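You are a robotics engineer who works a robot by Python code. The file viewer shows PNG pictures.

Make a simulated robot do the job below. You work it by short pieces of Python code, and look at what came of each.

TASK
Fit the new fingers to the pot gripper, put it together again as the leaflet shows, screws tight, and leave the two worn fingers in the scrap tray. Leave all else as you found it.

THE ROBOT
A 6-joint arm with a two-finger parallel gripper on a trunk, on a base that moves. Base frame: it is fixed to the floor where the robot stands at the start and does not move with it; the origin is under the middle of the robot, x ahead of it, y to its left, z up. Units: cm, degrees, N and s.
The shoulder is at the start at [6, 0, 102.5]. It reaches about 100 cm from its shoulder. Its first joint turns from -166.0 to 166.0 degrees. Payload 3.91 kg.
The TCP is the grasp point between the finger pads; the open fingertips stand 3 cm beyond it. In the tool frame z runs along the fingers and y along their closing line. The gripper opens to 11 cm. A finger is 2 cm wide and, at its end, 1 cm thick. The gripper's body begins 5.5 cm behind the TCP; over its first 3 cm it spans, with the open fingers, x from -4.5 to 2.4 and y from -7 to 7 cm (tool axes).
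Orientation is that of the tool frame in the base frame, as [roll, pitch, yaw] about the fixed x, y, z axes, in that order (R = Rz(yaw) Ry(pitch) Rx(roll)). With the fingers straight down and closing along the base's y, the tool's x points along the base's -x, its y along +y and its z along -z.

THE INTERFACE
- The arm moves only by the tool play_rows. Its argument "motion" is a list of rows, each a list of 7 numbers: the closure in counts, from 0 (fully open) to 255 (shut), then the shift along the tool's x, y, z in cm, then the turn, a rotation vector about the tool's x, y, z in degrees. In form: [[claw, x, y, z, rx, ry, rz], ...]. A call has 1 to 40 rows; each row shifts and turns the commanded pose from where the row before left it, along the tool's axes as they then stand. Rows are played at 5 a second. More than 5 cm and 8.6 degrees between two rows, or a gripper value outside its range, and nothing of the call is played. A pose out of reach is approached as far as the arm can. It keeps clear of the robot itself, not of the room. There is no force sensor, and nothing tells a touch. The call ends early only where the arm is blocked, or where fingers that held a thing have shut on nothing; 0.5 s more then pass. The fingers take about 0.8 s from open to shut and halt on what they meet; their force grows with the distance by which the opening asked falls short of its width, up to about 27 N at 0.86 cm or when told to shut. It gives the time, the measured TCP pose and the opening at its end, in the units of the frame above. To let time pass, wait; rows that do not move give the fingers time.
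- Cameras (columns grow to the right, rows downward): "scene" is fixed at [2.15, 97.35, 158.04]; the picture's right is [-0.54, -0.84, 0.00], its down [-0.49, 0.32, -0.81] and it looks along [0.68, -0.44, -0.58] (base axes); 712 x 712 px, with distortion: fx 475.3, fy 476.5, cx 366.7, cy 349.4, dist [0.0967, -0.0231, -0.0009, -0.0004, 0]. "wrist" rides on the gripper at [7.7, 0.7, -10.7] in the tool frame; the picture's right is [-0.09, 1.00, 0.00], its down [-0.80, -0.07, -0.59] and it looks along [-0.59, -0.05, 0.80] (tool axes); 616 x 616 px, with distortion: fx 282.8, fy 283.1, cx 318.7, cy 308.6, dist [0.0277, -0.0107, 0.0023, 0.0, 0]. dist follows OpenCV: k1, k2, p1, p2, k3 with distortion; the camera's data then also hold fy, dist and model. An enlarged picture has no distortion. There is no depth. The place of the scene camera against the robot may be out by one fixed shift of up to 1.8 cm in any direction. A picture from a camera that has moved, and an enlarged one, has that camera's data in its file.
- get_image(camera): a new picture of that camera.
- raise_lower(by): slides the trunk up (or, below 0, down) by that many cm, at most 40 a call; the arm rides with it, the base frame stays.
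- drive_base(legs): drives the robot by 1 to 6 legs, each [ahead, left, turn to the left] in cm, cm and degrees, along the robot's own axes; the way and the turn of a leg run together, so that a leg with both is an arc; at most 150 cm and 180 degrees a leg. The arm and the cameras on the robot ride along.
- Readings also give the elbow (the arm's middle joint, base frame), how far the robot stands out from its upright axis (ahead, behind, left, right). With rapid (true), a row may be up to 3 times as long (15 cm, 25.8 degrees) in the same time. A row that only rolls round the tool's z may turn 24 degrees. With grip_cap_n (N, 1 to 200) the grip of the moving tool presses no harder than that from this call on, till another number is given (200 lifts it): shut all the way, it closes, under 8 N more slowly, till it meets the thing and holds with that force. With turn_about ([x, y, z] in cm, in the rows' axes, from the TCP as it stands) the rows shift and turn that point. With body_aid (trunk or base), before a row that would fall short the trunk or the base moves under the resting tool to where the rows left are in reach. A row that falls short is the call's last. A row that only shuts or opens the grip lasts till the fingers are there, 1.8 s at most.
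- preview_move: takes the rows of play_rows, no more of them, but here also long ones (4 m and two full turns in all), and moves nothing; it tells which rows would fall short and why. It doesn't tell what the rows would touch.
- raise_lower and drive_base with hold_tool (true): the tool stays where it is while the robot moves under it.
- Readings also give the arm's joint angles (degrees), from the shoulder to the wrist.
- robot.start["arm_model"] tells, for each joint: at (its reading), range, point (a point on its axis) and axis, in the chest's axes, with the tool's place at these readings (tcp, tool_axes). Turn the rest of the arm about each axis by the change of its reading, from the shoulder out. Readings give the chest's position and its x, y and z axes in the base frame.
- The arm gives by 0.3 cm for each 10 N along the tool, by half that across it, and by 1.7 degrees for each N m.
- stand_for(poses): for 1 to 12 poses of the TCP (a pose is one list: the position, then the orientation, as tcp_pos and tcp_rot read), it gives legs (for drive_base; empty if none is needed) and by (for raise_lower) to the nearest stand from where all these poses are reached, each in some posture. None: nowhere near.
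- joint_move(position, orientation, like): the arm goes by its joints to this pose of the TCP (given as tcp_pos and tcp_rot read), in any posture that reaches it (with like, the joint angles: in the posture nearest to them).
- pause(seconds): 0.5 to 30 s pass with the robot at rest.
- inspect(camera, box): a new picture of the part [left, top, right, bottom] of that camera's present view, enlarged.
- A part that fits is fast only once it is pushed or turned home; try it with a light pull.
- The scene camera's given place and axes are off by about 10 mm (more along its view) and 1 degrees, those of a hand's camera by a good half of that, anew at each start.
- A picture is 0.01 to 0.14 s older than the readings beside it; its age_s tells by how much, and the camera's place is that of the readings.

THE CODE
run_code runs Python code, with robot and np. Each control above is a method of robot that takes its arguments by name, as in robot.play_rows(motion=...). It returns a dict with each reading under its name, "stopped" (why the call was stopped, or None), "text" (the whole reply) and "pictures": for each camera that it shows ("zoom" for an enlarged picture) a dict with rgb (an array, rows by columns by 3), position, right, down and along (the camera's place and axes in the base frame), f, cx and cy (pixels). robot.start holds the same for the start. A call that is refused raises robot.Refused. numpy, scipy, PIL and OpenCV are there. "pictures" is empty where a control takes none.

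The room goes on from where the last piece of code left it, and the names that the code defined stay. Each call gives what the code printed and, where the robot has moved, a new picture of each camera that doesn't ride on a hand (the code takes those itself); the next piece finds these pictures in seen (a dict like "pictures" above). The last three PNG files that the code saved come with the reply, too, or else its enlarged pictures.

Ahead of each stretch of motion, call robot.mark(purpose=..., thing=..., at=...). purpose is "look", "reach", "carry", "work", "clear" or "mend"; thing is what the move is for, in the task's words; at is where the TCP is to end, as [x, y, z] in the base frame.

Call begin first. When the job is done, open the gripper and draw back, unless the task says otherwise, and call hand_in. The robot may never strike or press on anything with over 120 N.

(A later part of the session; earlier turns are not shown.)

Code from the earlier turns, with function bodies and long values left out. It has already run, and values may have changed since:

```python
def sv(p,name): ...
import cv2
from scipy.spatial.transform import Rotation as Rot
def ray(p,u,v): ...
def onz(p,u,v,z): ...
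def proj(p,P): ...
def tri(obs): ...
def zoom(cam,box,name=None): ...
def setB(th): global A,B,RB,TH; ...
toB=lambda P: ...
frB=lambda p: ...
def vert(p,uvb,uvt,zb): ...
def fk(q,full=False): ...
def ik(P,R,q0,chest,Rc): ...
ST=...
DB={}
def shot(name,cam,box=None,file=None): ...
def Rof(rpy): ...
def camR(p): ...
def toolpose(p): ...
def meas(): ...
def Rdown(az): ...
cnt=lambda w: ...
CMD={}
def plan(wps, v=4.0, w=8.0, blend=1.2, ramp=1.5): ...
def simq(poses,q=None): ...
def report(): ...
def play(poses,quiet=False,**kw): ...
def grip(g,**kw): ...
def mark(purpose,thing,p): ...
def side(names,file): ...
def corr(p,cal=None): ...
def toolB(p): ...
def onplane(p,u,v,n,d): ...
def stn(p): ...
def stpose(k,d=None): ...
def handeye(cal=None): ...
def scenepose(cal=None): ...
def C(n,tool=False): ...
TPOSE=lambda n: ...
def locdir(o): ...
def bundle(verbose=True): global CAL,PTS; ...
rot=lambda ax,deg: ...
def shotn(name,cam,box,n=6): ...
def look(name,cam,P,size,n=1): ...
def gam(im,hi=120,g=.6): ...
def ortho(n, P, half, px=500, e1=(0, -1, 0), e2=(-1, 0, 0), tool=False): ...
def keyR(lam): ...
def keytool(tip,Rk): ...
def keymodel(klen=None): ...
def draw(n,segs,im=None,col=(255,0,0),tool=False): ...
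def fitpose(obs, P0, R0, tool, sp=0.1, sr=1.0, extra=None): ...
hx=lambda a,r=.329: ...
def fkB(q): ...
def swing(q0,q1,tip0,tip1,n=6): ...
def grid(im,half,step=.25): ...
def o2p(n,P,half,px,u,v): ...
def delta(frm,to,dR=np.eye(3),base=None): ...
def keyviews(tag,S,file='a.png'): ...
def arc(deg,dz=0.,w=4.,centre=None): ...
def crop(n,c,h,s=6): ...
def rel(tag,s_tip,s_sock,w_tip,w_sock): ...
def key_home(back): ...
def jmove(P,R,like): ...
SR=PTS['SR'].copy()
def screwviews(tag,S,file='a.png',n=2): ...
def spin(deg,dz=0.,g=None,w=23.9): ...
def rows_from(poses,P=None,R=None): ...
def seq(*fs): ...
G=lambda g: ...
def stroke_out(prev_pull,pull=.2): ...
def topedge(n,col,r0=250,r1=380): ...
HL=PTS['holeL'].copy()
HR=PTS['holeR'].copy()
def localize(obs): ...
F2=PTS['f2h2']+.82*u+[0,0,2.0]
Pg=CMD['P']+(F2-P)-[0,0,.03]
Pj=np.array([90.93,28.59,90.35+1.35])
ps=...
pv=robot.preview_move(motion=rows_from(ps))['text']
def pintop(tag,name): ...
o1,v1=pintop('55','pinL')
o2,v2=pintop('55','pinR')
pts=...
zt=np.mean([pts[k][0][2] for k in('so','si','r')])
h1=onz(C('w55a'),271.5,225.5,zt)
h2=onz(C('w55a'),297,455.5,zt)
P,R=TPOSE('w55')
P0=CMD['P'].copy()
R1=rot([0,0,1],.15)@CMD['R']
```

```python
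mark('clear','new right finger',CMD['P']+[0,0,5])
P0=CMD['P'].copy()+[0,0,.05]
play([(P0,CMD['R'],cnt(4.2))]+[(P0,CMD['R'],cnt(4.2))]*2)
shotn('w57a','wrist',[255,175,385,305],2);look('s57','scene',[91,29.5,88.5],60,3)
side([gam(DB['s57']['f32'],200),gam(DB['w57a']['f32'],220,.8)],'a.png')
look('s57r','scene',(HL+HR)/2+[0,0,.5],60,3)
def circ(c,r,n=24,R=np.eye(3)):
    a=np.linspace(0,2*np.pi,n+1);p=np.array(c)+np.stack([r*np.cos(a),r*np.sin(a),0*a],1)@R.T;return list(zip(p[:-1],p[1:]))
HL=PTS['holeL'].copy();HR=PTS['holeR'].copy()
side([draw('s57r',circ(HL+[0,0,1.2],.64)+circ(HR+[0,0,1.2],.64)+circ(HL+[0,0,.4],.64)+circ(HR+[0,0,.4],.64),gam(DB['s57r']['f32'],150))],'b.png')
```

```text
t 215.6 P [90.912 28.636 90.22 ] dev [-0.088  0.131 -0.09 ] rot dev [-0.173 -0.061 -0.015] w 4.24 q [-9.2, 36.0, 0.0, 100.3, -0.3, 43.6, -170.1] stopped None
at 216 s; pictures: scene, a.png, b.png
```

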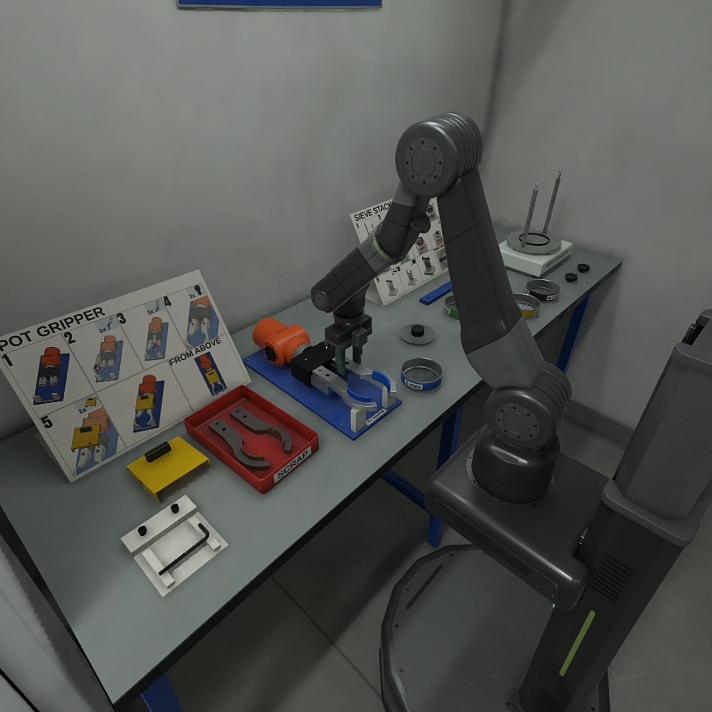

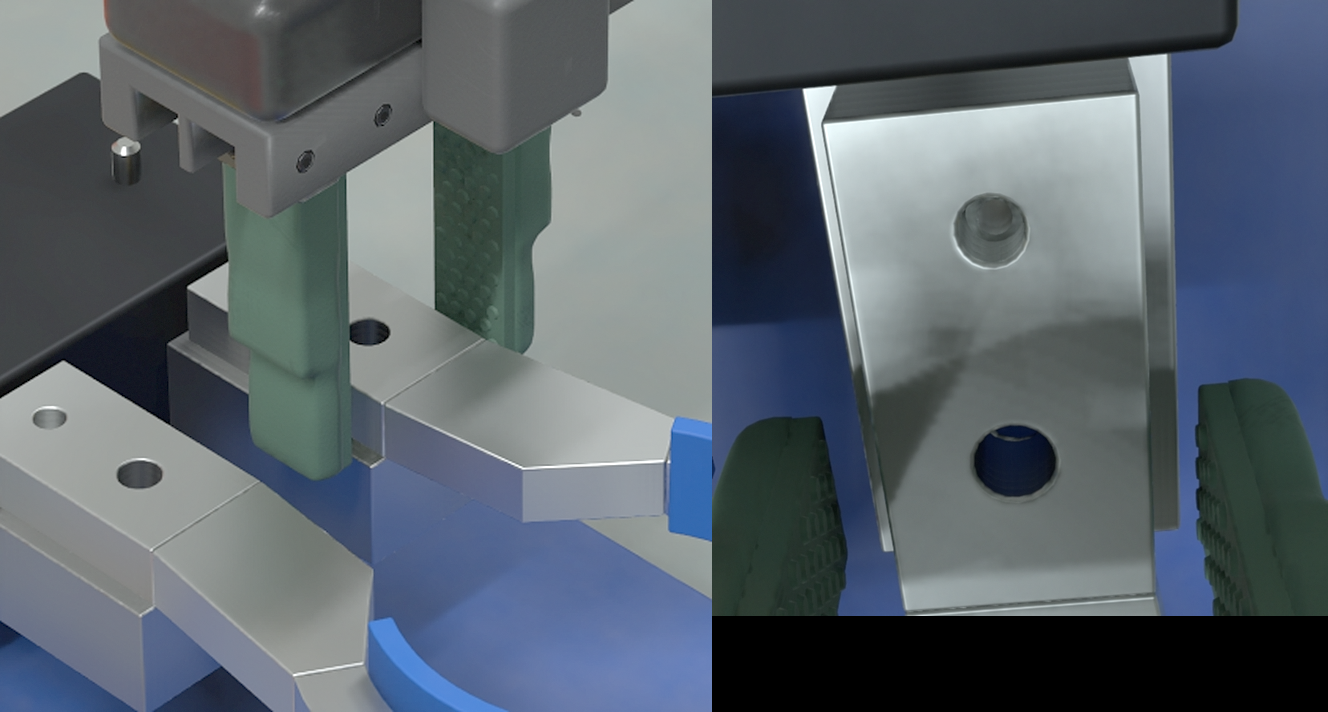

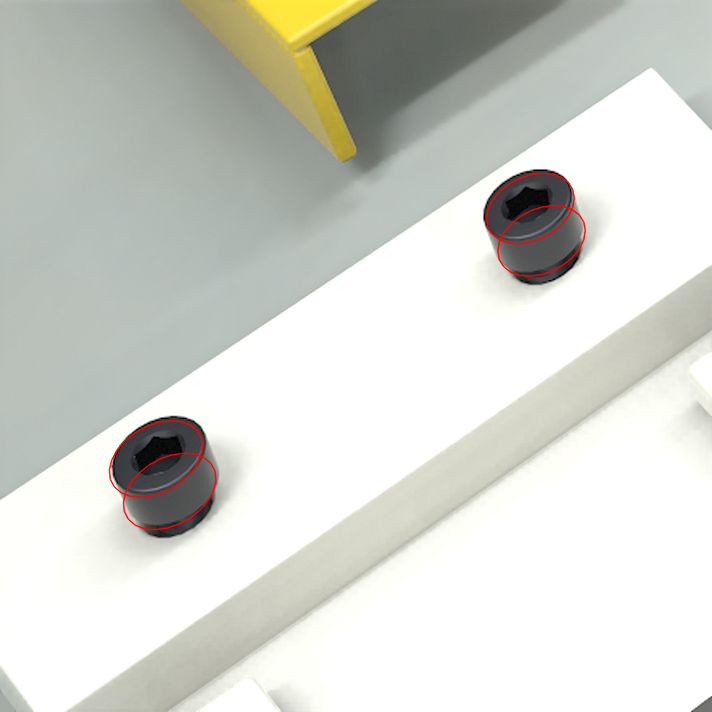

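```python
print(onz(C('s57'),369,331,88.36)-PTS['thR'],onz(C('s57'),139.5,473.5,88.37)-PTS['thL'],onz(C('s57'),525,467,88.36)-PTS['oRi'],HR,HL)
Pg=HR+[.05,-.04,3.65]
mark('reach','right screw',Pg)
P0=CMD['P'].copy()
ps=plan([(P0+[0,0,1.5],None,None,1.5),(P0+[0,1.5,5],None,None,3.5),(Pg+[0,-3,7],Rdown(357),cnt(2.3)),(Pg+[0,0,2.5],None,None,3),(Pg,None,None,1.2)],v=4.7,blend=.8)
print(simq(ps)[1]);play(ps)
screwviews('58',HR+[0,0,.7])
```

```text
[ 0.037 -0.02   1.359] [0.041 0.018 1.369] [ 0.066 -0.042 -0.015] [89.502 75.771 81.578] [89.549 81.77  81.571]
1.5298268940609005e-10
t 219.9 P [89.642 75.717 85.063] dev [ 0.09  -0.014 -0.165] rot dev [0.014 0.169 0.181] w 2.35 q [-54.4, 59.6, 0.0, 61.4, 0.1, 58.9, -122.6] stopped None
at 220 s; pictures: scene, a.png
```

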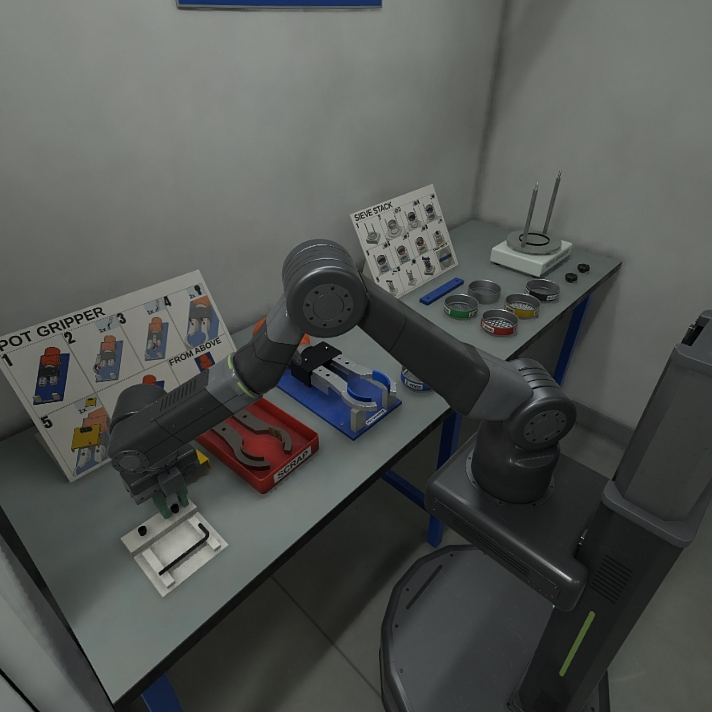

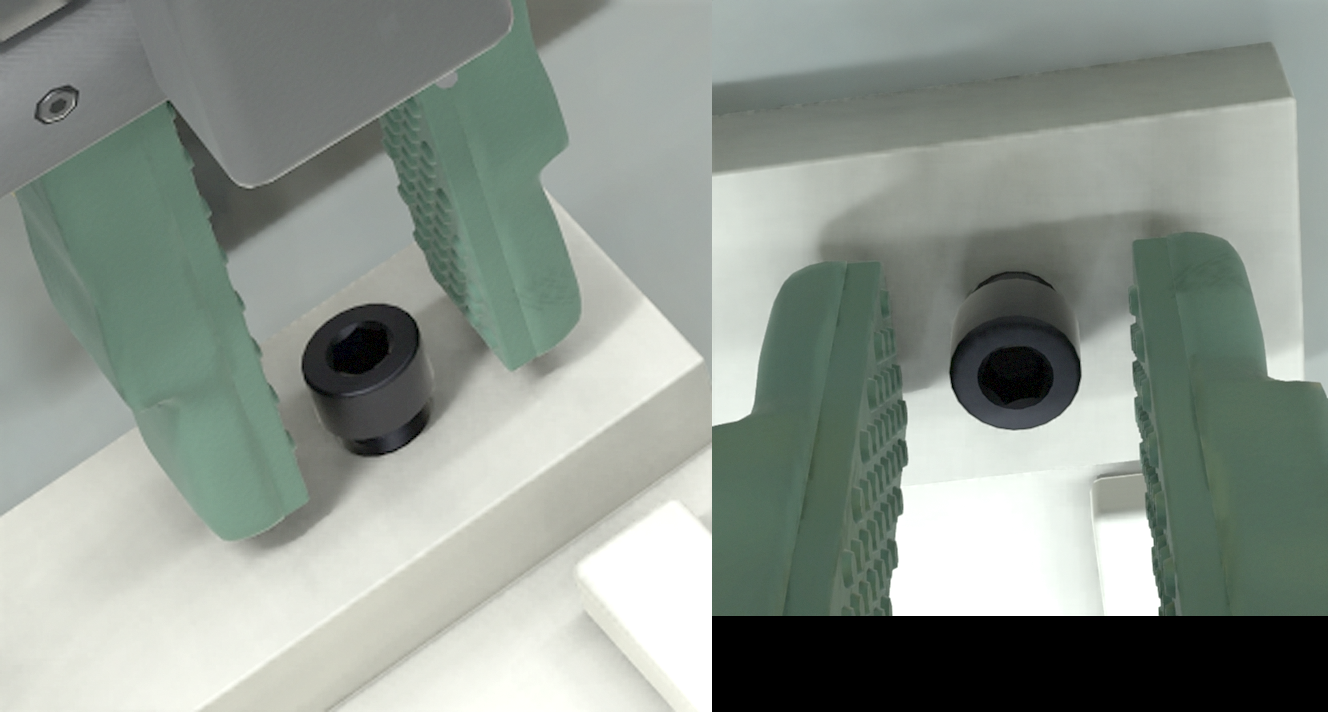

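```python
print(tri([(C('s58',True),360,349),(C('w58',True),304,374)]))
grip(255)
mark('carry','right screw',[91.72,28.58,92])
P0=CMD['P'].copy();Ph=np.array([91.75,28.55,93.8])
ps=plan([(P0+[0,0,1.7],None,None,1.2),(P0+[0,-2,7],None,None,3.5),([91.5,46,96],None,None),(Ph+[0,3,2],None,None),(Ph+[0,0,1],None,None,2.5),(Ph,None,None,1.0)],v=4.7,blend=.8)
print(simq(ps)[1]);play(ps)
screwviews('59',SR,n=3)
```

```text
(array([-0.032,  0.008,  2.261]), [0.005, 0.005])
t 220.7 P [89.382 75.789 85.186] dev [-0.169  0.057 -0.042] rot dev [-0.041  0.348 -0.435] w 1.2 q [-54.4, 59.6, 0.0, 61.3, 0.1, 59.2, -122.1] stopped None
3.275333304003758e-12
t 224.8 P [91.72  28.598 93.71 ] dev [-0.03   0.048 -0.09 ] rot dev [-0.005  0.223 -0.407] w 1.2 q [-8.9, 32.8, 0.0, 97.3, 0.0, 50.0, -167.6] stopped None
at 225 s; pictures: scene, a.png
```

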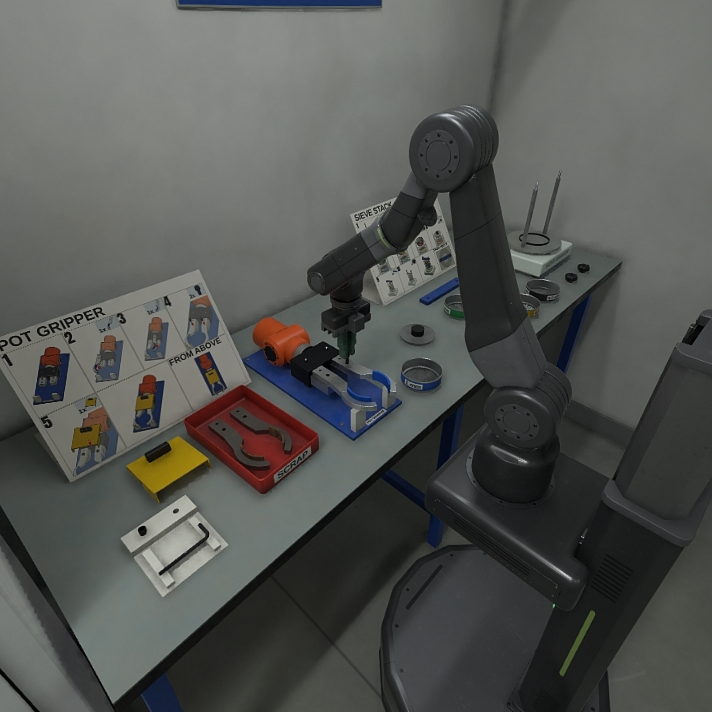

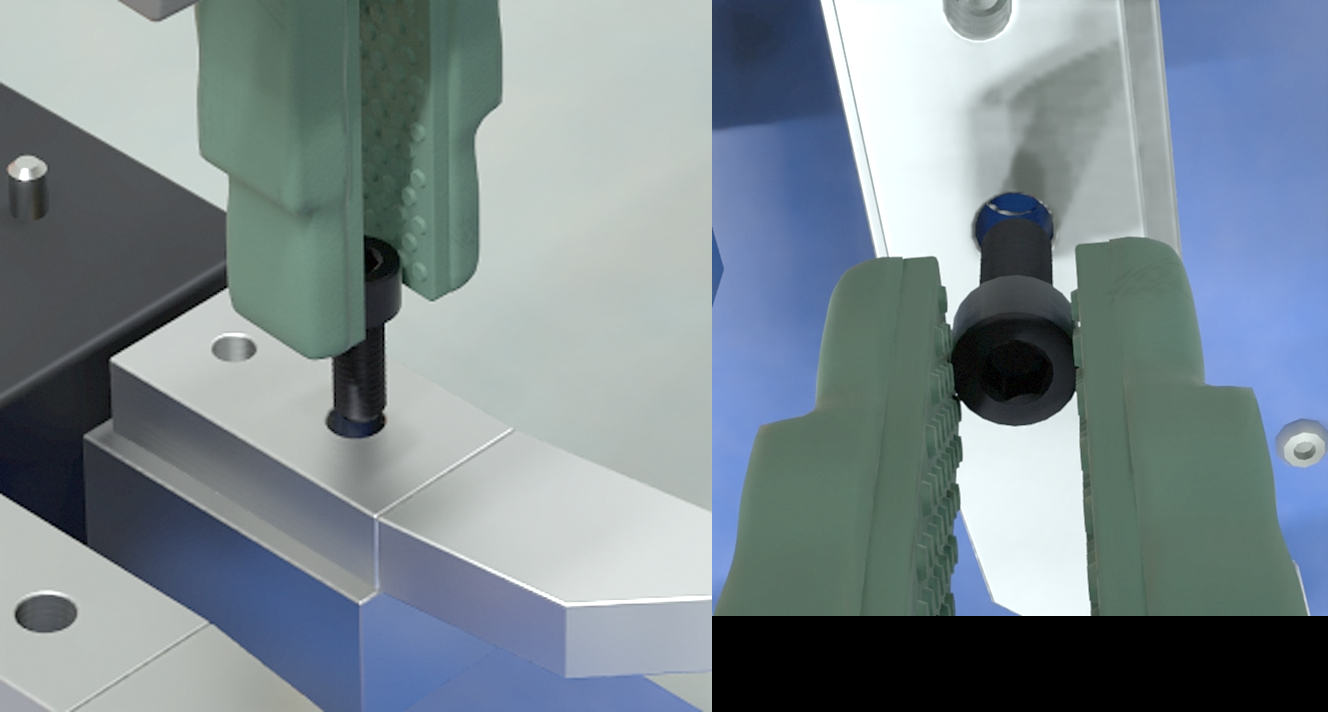

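```python
d=rel('59',(359,403),(356.5,421),(304.5,251),(302,228))
P0=CMD['P'].copy()
play(plan([(P0+[.01,.02,-.4],None,None,.6),(P0+[.01,.02,-1.78],None,None,.5)],blend=.5))
screwviews('60',SR,n=3)
```

```text
tip-socket [-0.083  0.     0.389] [0.015, 0.015] [0.004, 0.004]
t 225.9 P [91.685 28.511 92.016] dev [-0.075 -0.059 -0.004] rot dev [-0.045  0.129 -0.483] w 1.2 q [-8.9, 34.5, 0.0, 98.1, -0.1, 47.5, -167.5] stopped None
at 226 s; pictures: scene, a.png
```

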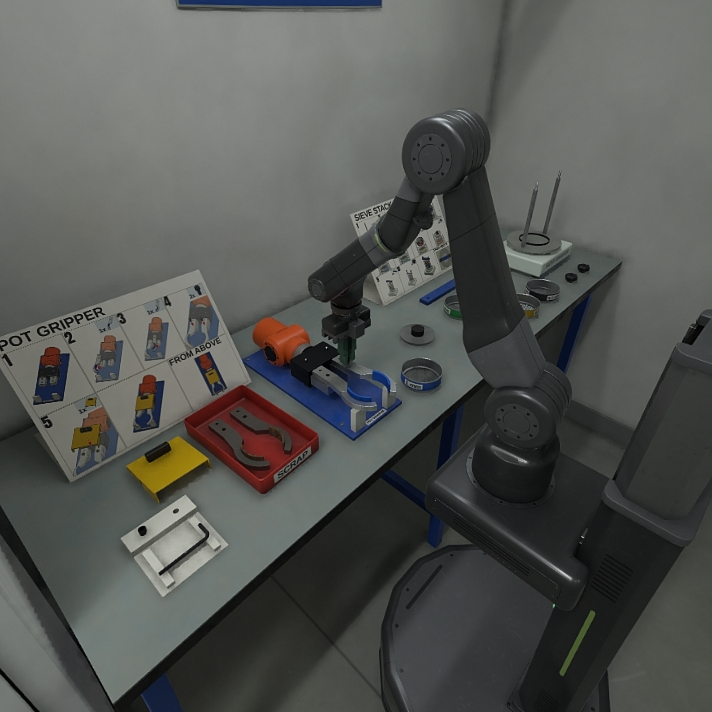

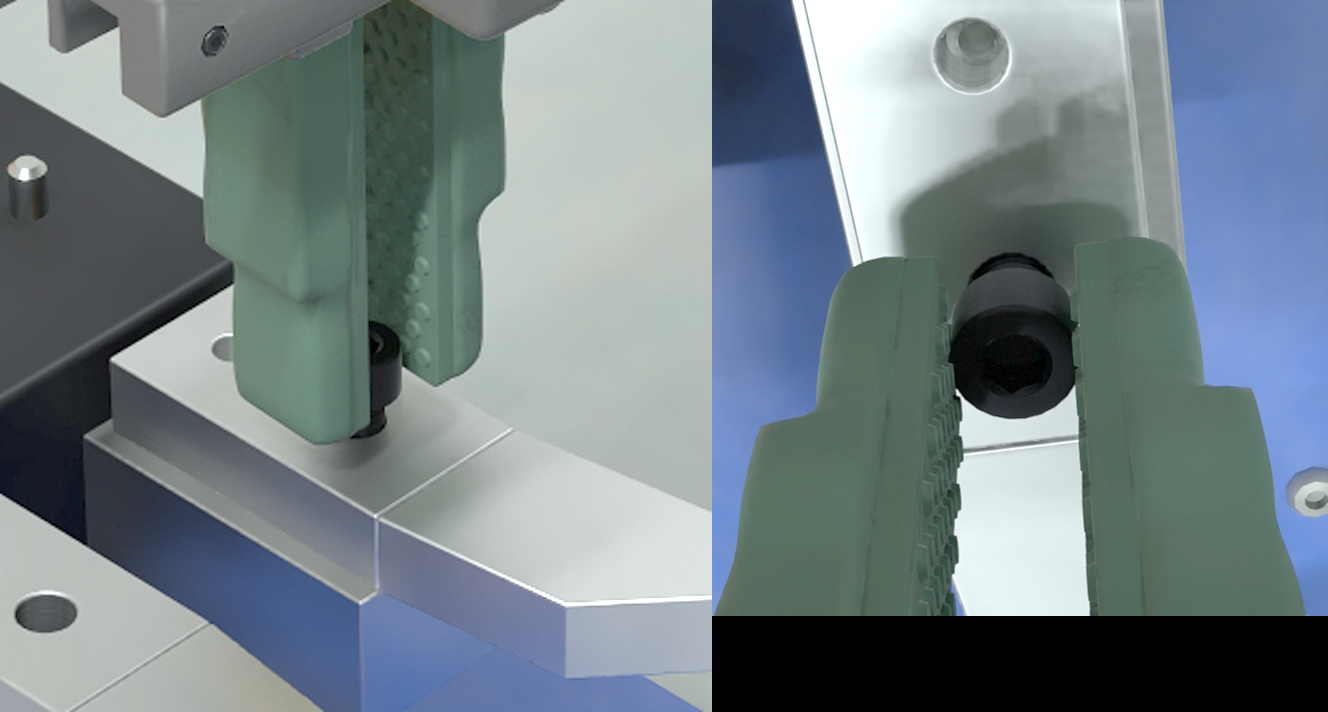

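```python
mark('work','right screw',CMD['P']-[0,0,.6])
play(spin(-336,-.117-.06,w=22.5))
screwviews('61',SR,'a.png',n=2)
play(seq(G(cnt(2.1)),lambda:spin(337,.12,w=22.5)))
screwviews('62',SR,'b.png',n=3)
print([(n,round(topedge(n,382),1)) for n in('s35','s36','s60','s62')])
```

```text
t 229.4 P [91.634 28.577 91.97 ] dev [-0.126  0.007  0.127] rot dev [-0.289 -0.011  0.296] w 1.15 q [-9.0, 34.6, 0.0, 98.3, -0.3, 47.1, 168.1] stopped None
t 233.6 P [91.566 28.518 91.845] dev [-0.194 -0.052 -0.118] rot dev [ 0.19   0.163 -0.192] w 2.05 q [-8.9, 34.7, 0.0, 98.3, 0.3, 47.0, -168.9] stopped None
[('s35', np.float64(329.5)), ('s36', np.float64(323.8)), ('s60', np.float64(322.5)), ('s62', np.float64(329.3))]
at 234 s; pictures: scene, a.png, b.png
```

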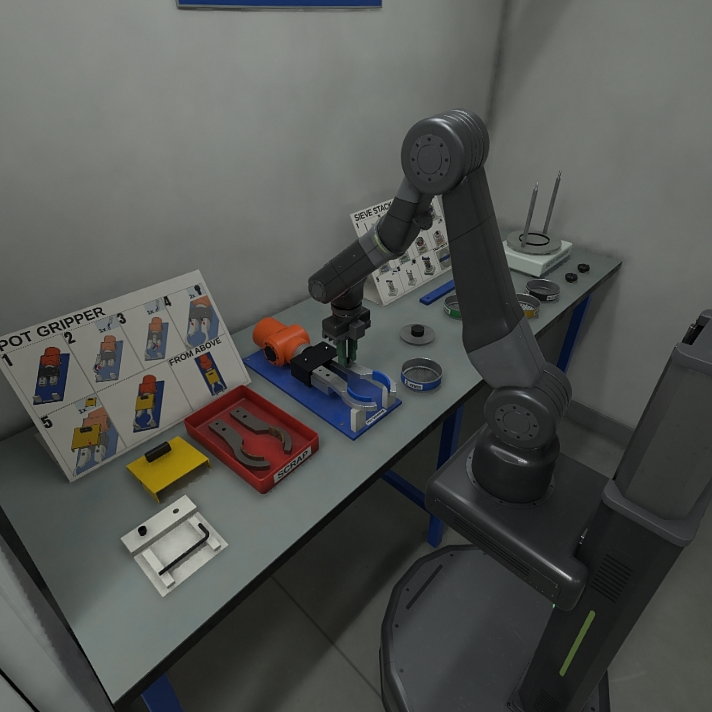

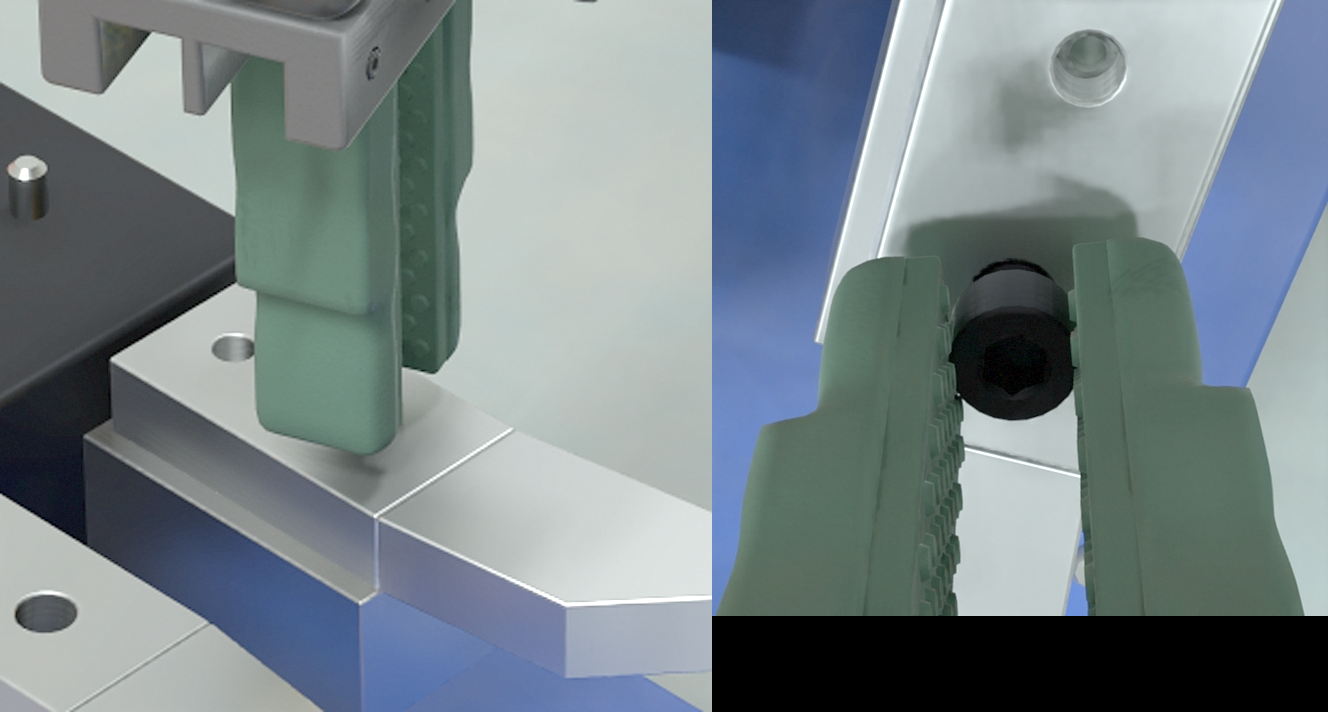

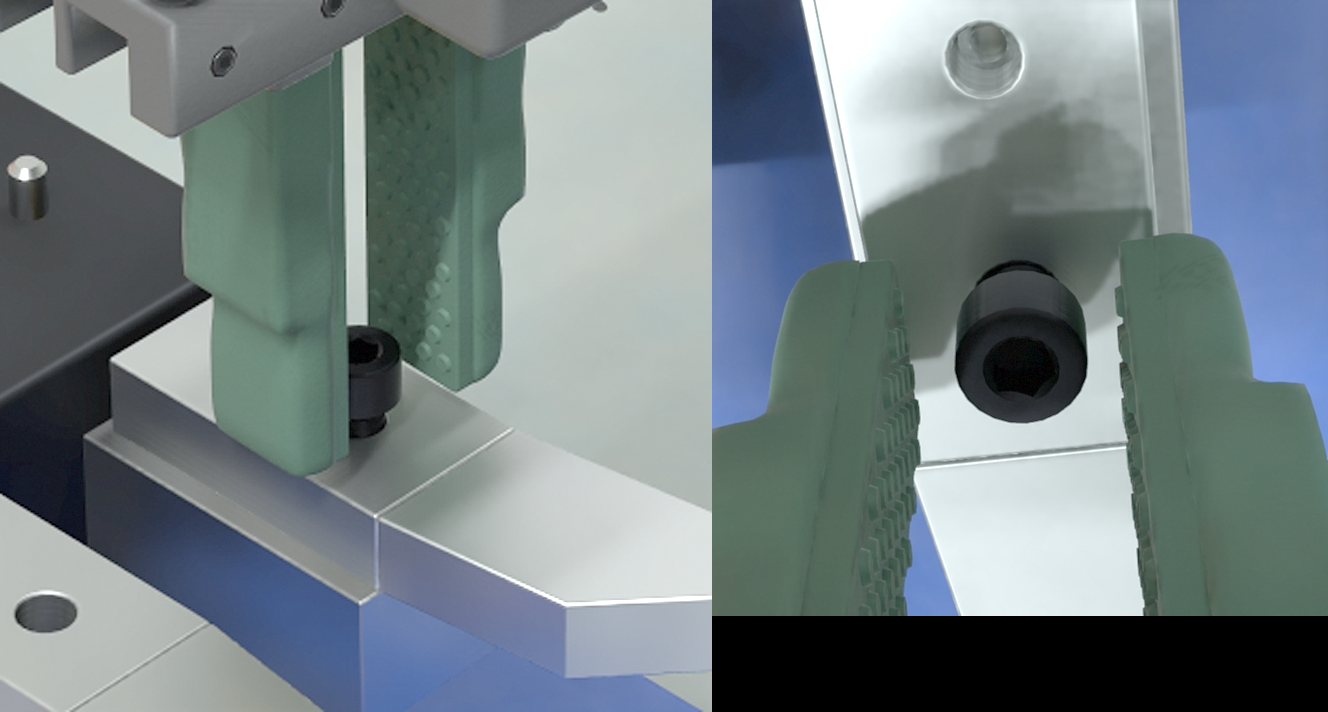

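```python
for i in range(4):
    fs=[G(255),lambda:spin(-337,-.117,w=22.5)]
    if i<3: fs+=[G(cnt(2.1)),lambda:spin(337,.035,w=22.5)]
    play(seq(*fs))
    if i==2: screwviews('63',SR,'b.png',n=3);print(topedge('s63',382))
screwviews('64',SR,'a.png',n=3)
side([grid(gam(ortho(n,[0,0,2.33],.9,360,(0,1,0),(-1,0,0),True),40),.9) for n in('w63','w64')],'c.png')
```

```text
t 241.1 P [91.713 28.717 91.77 ] dev [-0.047  0.147 -0.111] rot dev [ 0.113 -0.016  0.219] w 2.06 q [-9.0, 34.8, 0.0, 98.5, 0.1, 46.6, -169.0] stopped None
t 248.6 P [91.674 28.662 91.555] dev [-0.086  0.092 -0.244] rot dev [-0.079  0.271  0.178] w 2.06 q [-9.0, 35.2, 0.0, 98.3, 0.0, 46.7, -169.0] stopped None
t 256.2 P [91.712 28.555 91.375] dev [-0.048 -0.015 -0.342] rot dev [-0.043  0.117  0.015] w 2.05 q [-9.0, 35.3, 0.0, 98.4, 0.0, 46.3, -168.8] stopped None
348.08333268761635
t 260.3 P [91.807 28.446 91.295] dev [ 0.047 -0.124 -0.305] rot dev [-0.034 -0.045 -0.197] w 1.16 q [-9.0, 35.3, 0.0, 98.4, -0.1, 46.2, 168.5] stopped None
at 260 s; pictures: scene, b.png, a.png, c.png
```

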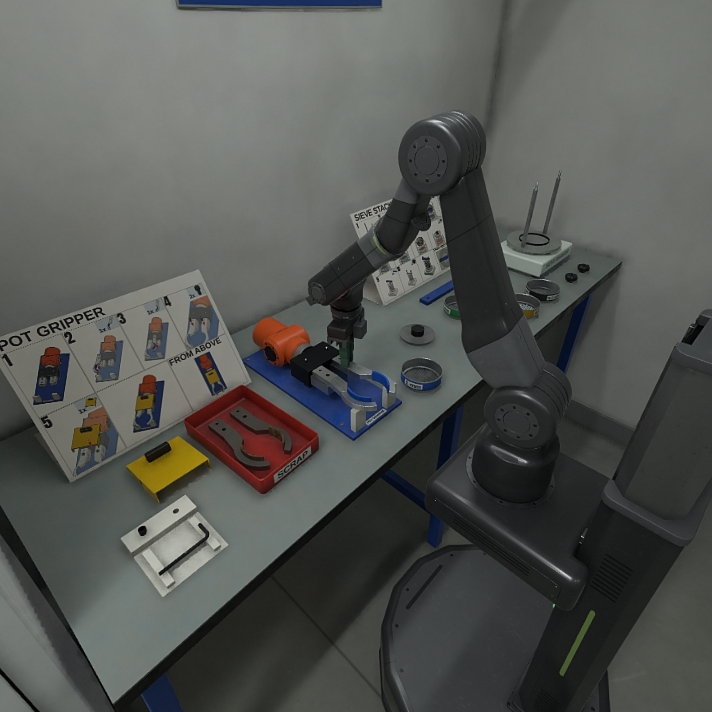

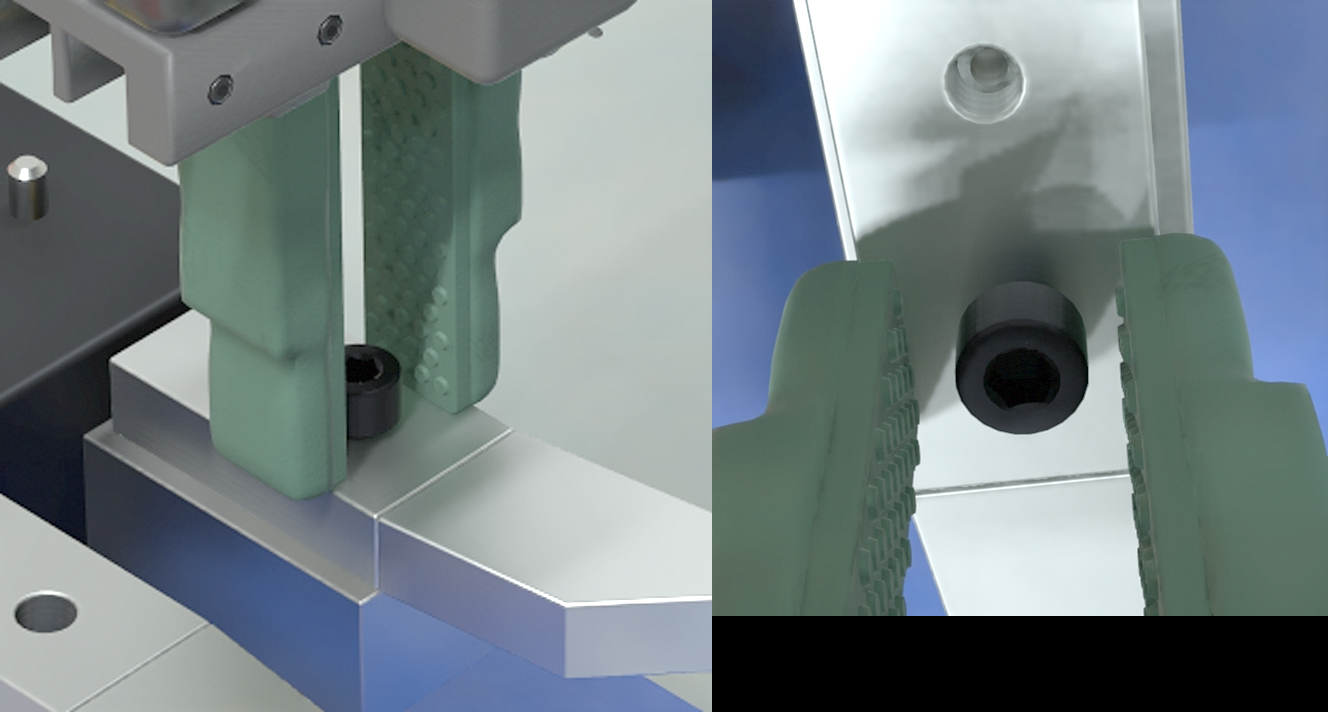

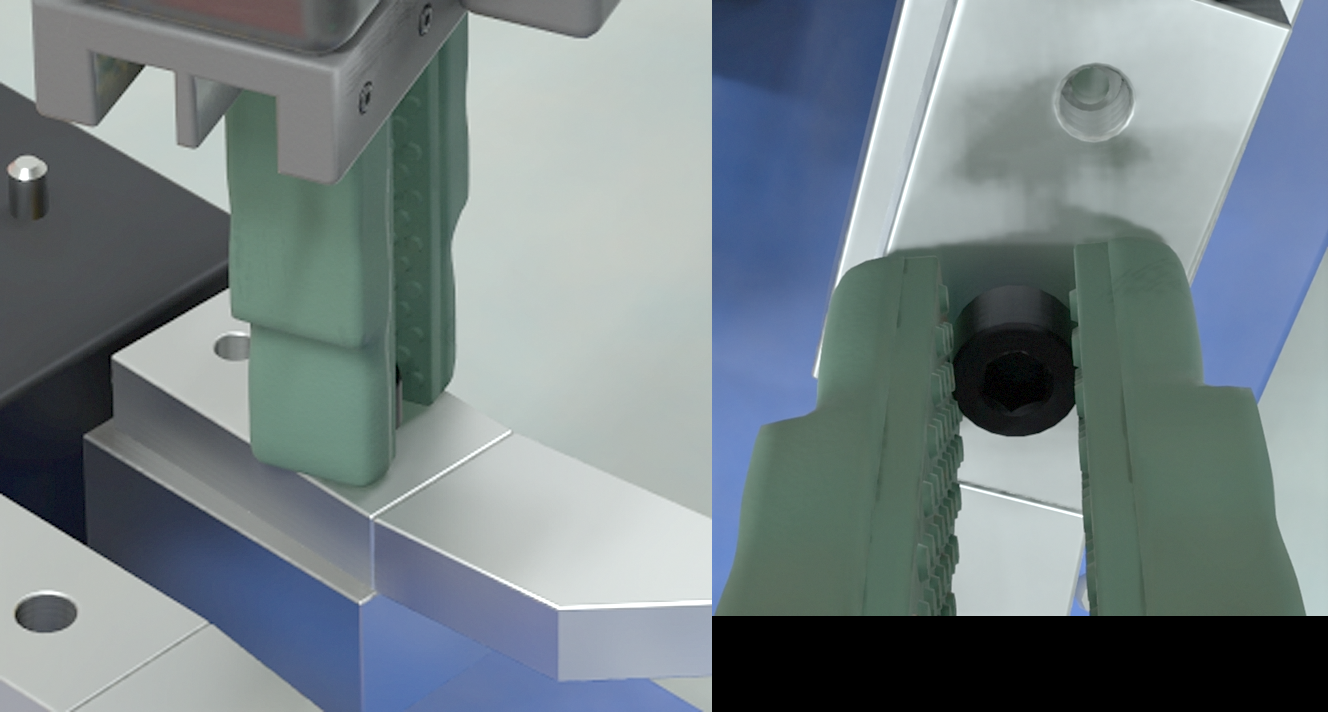

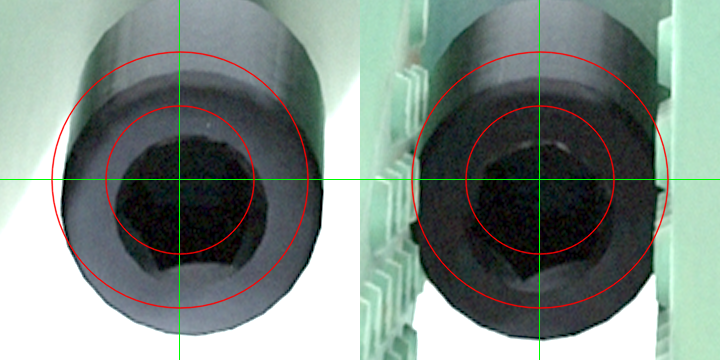

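```python
def rows_from(poses,P=None,R=None):
    P=(CMD['P'] if P is None else P).copy();R=CMD['R'] if R is None else R;rows=[]
    for p,r,g in poses:
        d=np.round(R.T@(np.array(p)-P),2);w=np.round(Rot.from_matrix(R.T@r).as_rotvec(degrees=True),2)
        if abs(w[2])>8.5 and np.abs(w[:2]).max()<.03: w[:2]=0
        rows.append([float(round(g))]+[float(x) for x in d]+[float(x) for x in w]);P=P+R@d;R=R@Rot.from_rotvec(w,degrees=True).as_matrix()
    return rows
mark('clear','right screw',CMD['P']+[0,0,4])
play(seq(G(cnt(2.2)),lambda:plan([(CMD['P']+[0,0,4],None,None,2)])))
look('s65','scene',[89,29.5,88.5],60,3);look('w65','wrist',SR+[1,0,0],120,3);look('s65a','scene',SR+[0,0,.3],44,4)
side([gam(DB['s65']['f32'],200),gam(DB['w65']['f32'],220,.8)],'a.png')
side([grid(gam(ortho(n,PTS['SR'],.9,360),60),.9) for n in('s65a','s11','w65')],'b.png');print(toB(ST['tcp_pos'])-CMD['P'])
```

```text
t 262.4 P [91.628 28.657 95.399] dev [-0.132  0.087 -0.201] rot dev [-0.151  0.18  -0.045] w 2.2 q [-9.1, 31.1, 0.0, 96.7, -0.1, 52.2, 168.4] stopped None
[ 0.037  0.063 -0.27 ]
at 262 s; pictures: scene, a.png, b.png
```

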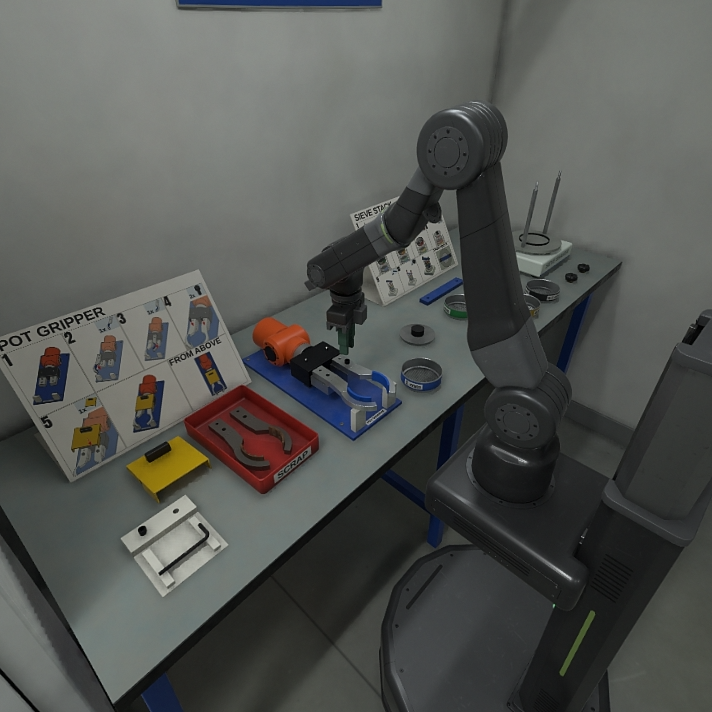

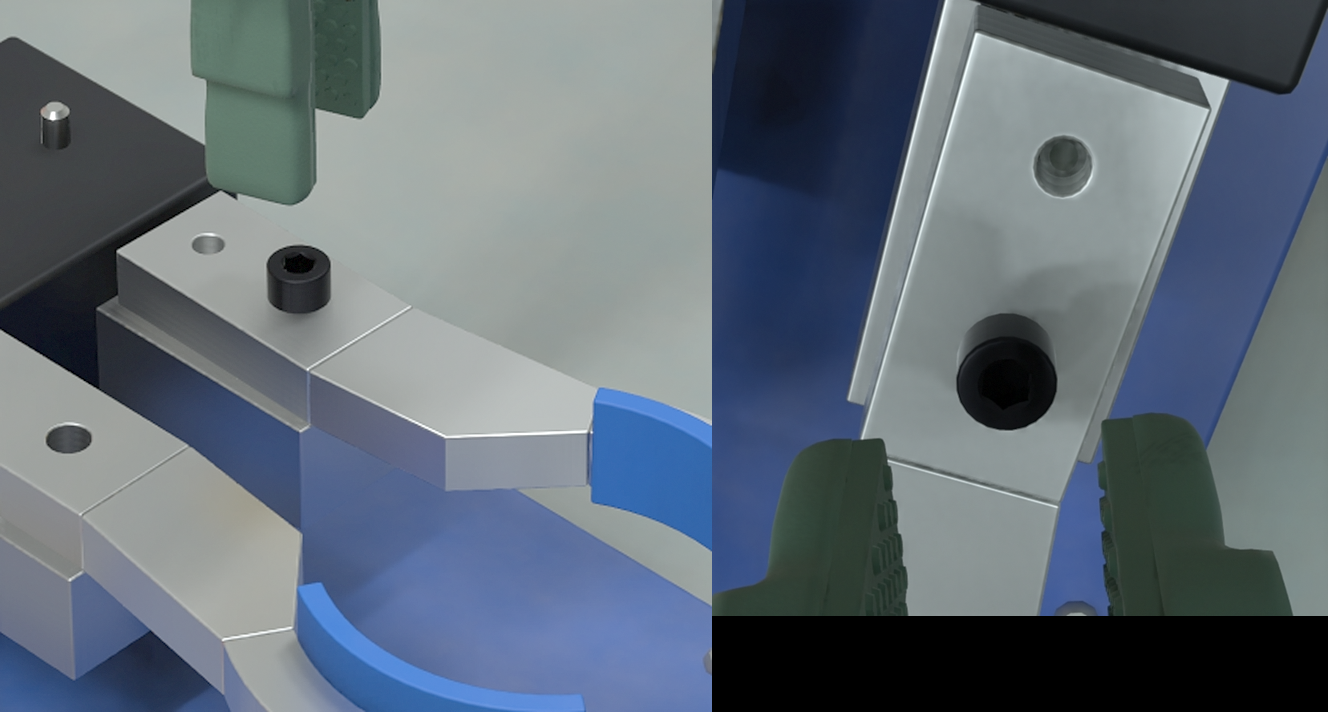

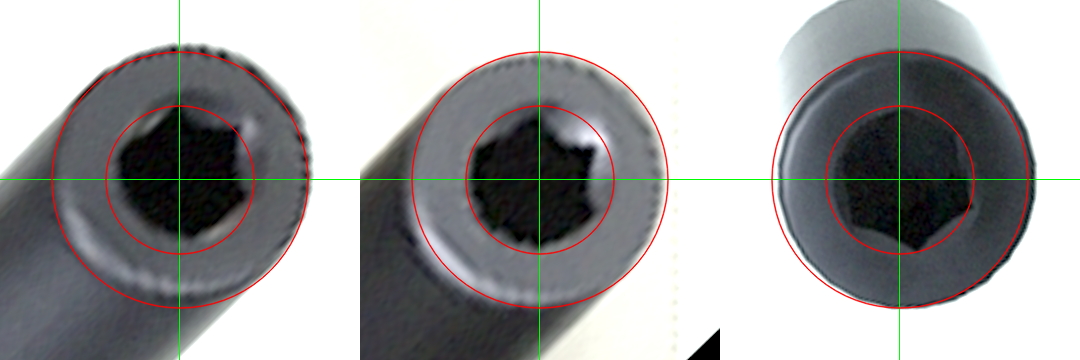

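```python
z=88.37
n1=onz(C('s65'),445,437,z);r1=onz(C('s65'),208,243,z)
print('now',n1-PTS['oRi'],r1-PTS['pR'])
print('before',onz(C('s59'),567,602,z)-PTS['oRi'],onz(C('s59'),234,348,z)-PTS['pR'])
print('old',onz(C('s34'),570,604,z)-PTS['oRi'],onz(C('s18'),237,380,z)-PTS['pR'])
im=gam(ortho('w65',[92.6,28.58,88.37],3.6,720),220,.8).copy()
a=np.radians(-.3);Rz=rot([0,0,1],-.3)
for b in(-1.5,1.5):
    p=[PTS['dowR']+Rz@[x,b,0] for x in(1.5,-5)];uv=[(int(16*(359.5-(q[1]-28.58)*100)),int(16*(359.5-(q[0]-92.6)*100))) for q in p];cv2.line(im,uv[0],uv[1],(255,0,0),1,cv2.LINE_AA,4)
side([im],'a.png')
```

```text
now [ 0.073  0.217 -0.005] [0.036 0.011 0.014]
before [ 0.113 -0.036 -0.005] [0.039 0.031 0.014]
old [ 0.049 -0.032 -0.005] [0.006 0.    0.014]
at 262 s; pictures: a.png
```

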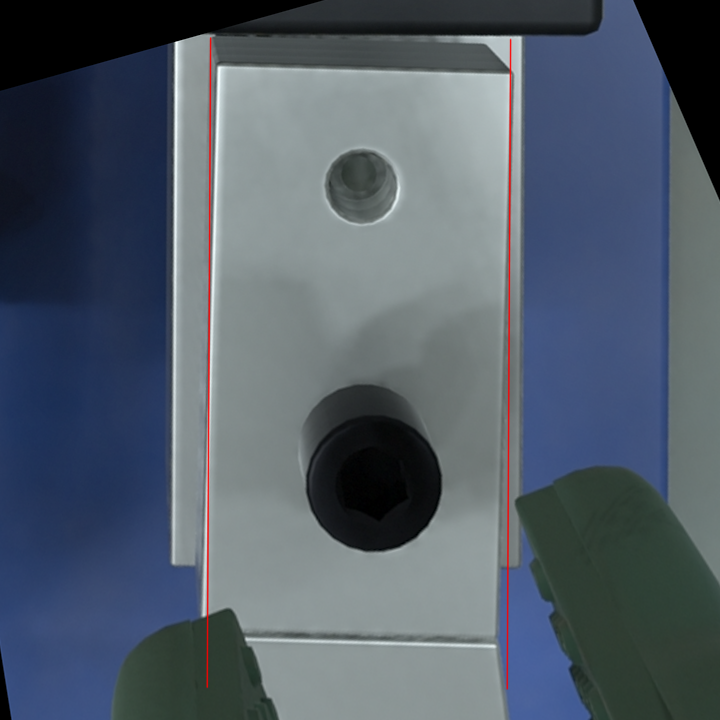

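```python
CMD['P']=CMD['P']+[0,0,-.2]
az=np.degrees(np.arctan2(CMD['R'][1,0],CMD['R'][0,0]));print(az)
Pq=np.array([90.98,28.56,90.5])
mark('mend','new right finger',Pq)
play(seq(lambda:spin(179.8-az,0,cnt(4.3),w=23),lambda:plan([(Pq+[0,0,2.3],None,None,2),(Pq,None,None,1.3)])))
shotn('w66a','wrist',[260,240,380,360],2)
grip(255)
look('s67','scene',[89,29.5,88.5],60,3);shotn('w67a','wrist',[260,240,380,360],2)
side([gam(DB['s67']['f32'],200),gam(DB['s65']['f32'],200)],'a.png');side([gam(DB[n]['f32'],220,.8) for n in('w66a','w67a')],'b.png')
```

```text
20.999999999999968
t 265.2 P [90.942 28.733 90.248] dev [-0.038  0.173 -0.252] rot dev [ 0.06   0.012 -0.206] w 4.28 q [-9.2, 35.7, 0.0, 100.1, 0.1, 44.1, 9.7] stopped None
t 266.5 P [90.855 28.67  90.414] dev [-0.125  0.11  -0.086] rot dev [ 0.074  0.111 -0.217] w 2.93 q [-9.1, 35.8, 0.0, 100.0, 0.1, 44.4, 9.7] stopped None
at 267 s; pictures: scene, a.png, b.png
```

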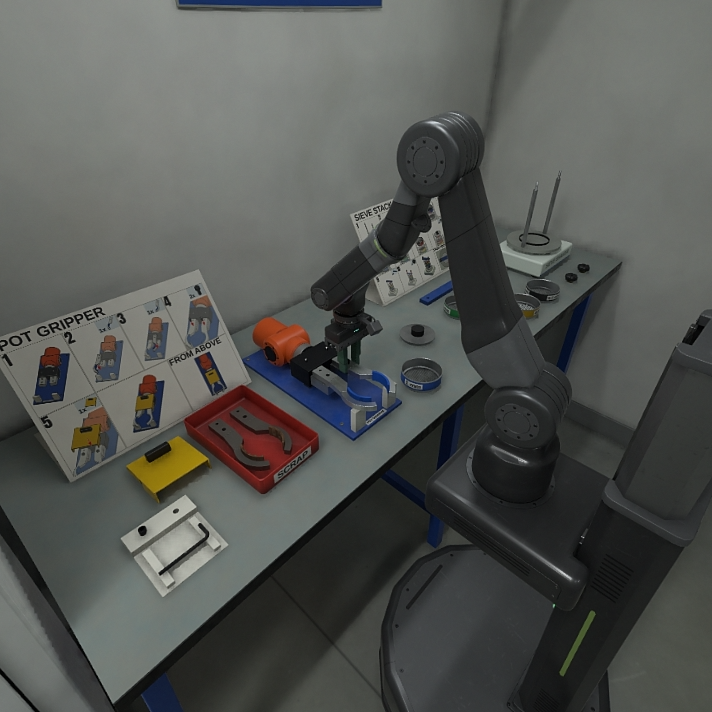

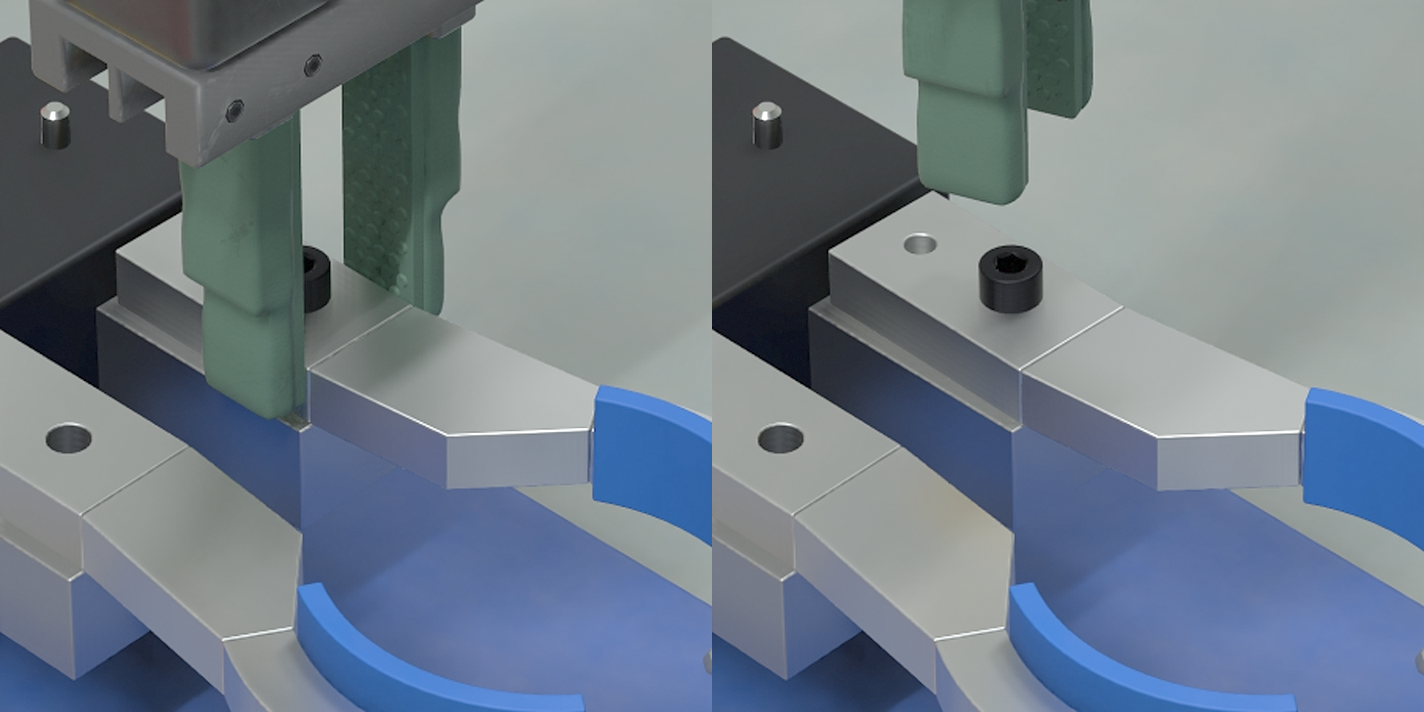

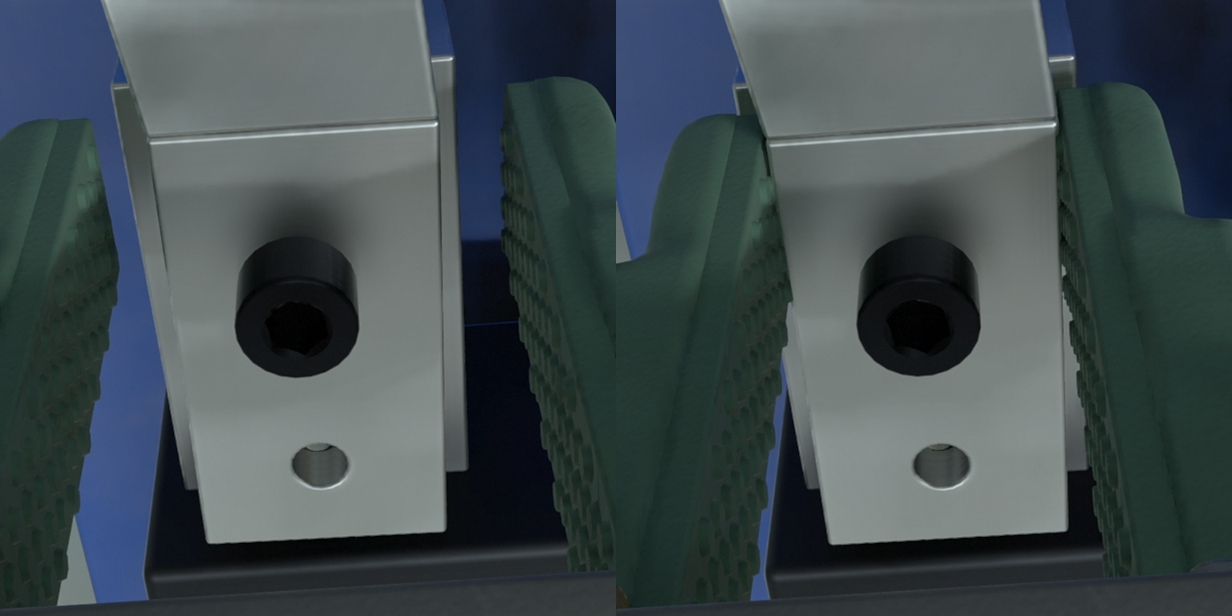

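```python
P1,R1=delta(PTS['dowR'],PTS['dowR']+[0,-.07,0],rot([0,0,1],.8))
play(plan([(P1,R1,None,.1)]))
look('s68','scene',[89,29.5,88.5],60,3);shotn('w68a','wrist',[260,240,380,360],2)
side([gam(DB['s68']['f32'],200),gam(DB['w68a']['f32'],220,.8)],'a.png')
print(proj(C('s68'),PTS['oRi']+[.08,-.03,0]))
```

```text
t 267.4 P [90.893 28.508 90.397] dev [-0.087  0.064 -0.103] rot dev [ 0.011  0.167 -0.295] w 2.93 q [-9.0, 35.7, 0.0, 100.0, 0.1, 44.4, 8.8] stopped None
[[453.29  431.001]]
at 267 s; pictures: scene, a.png
```

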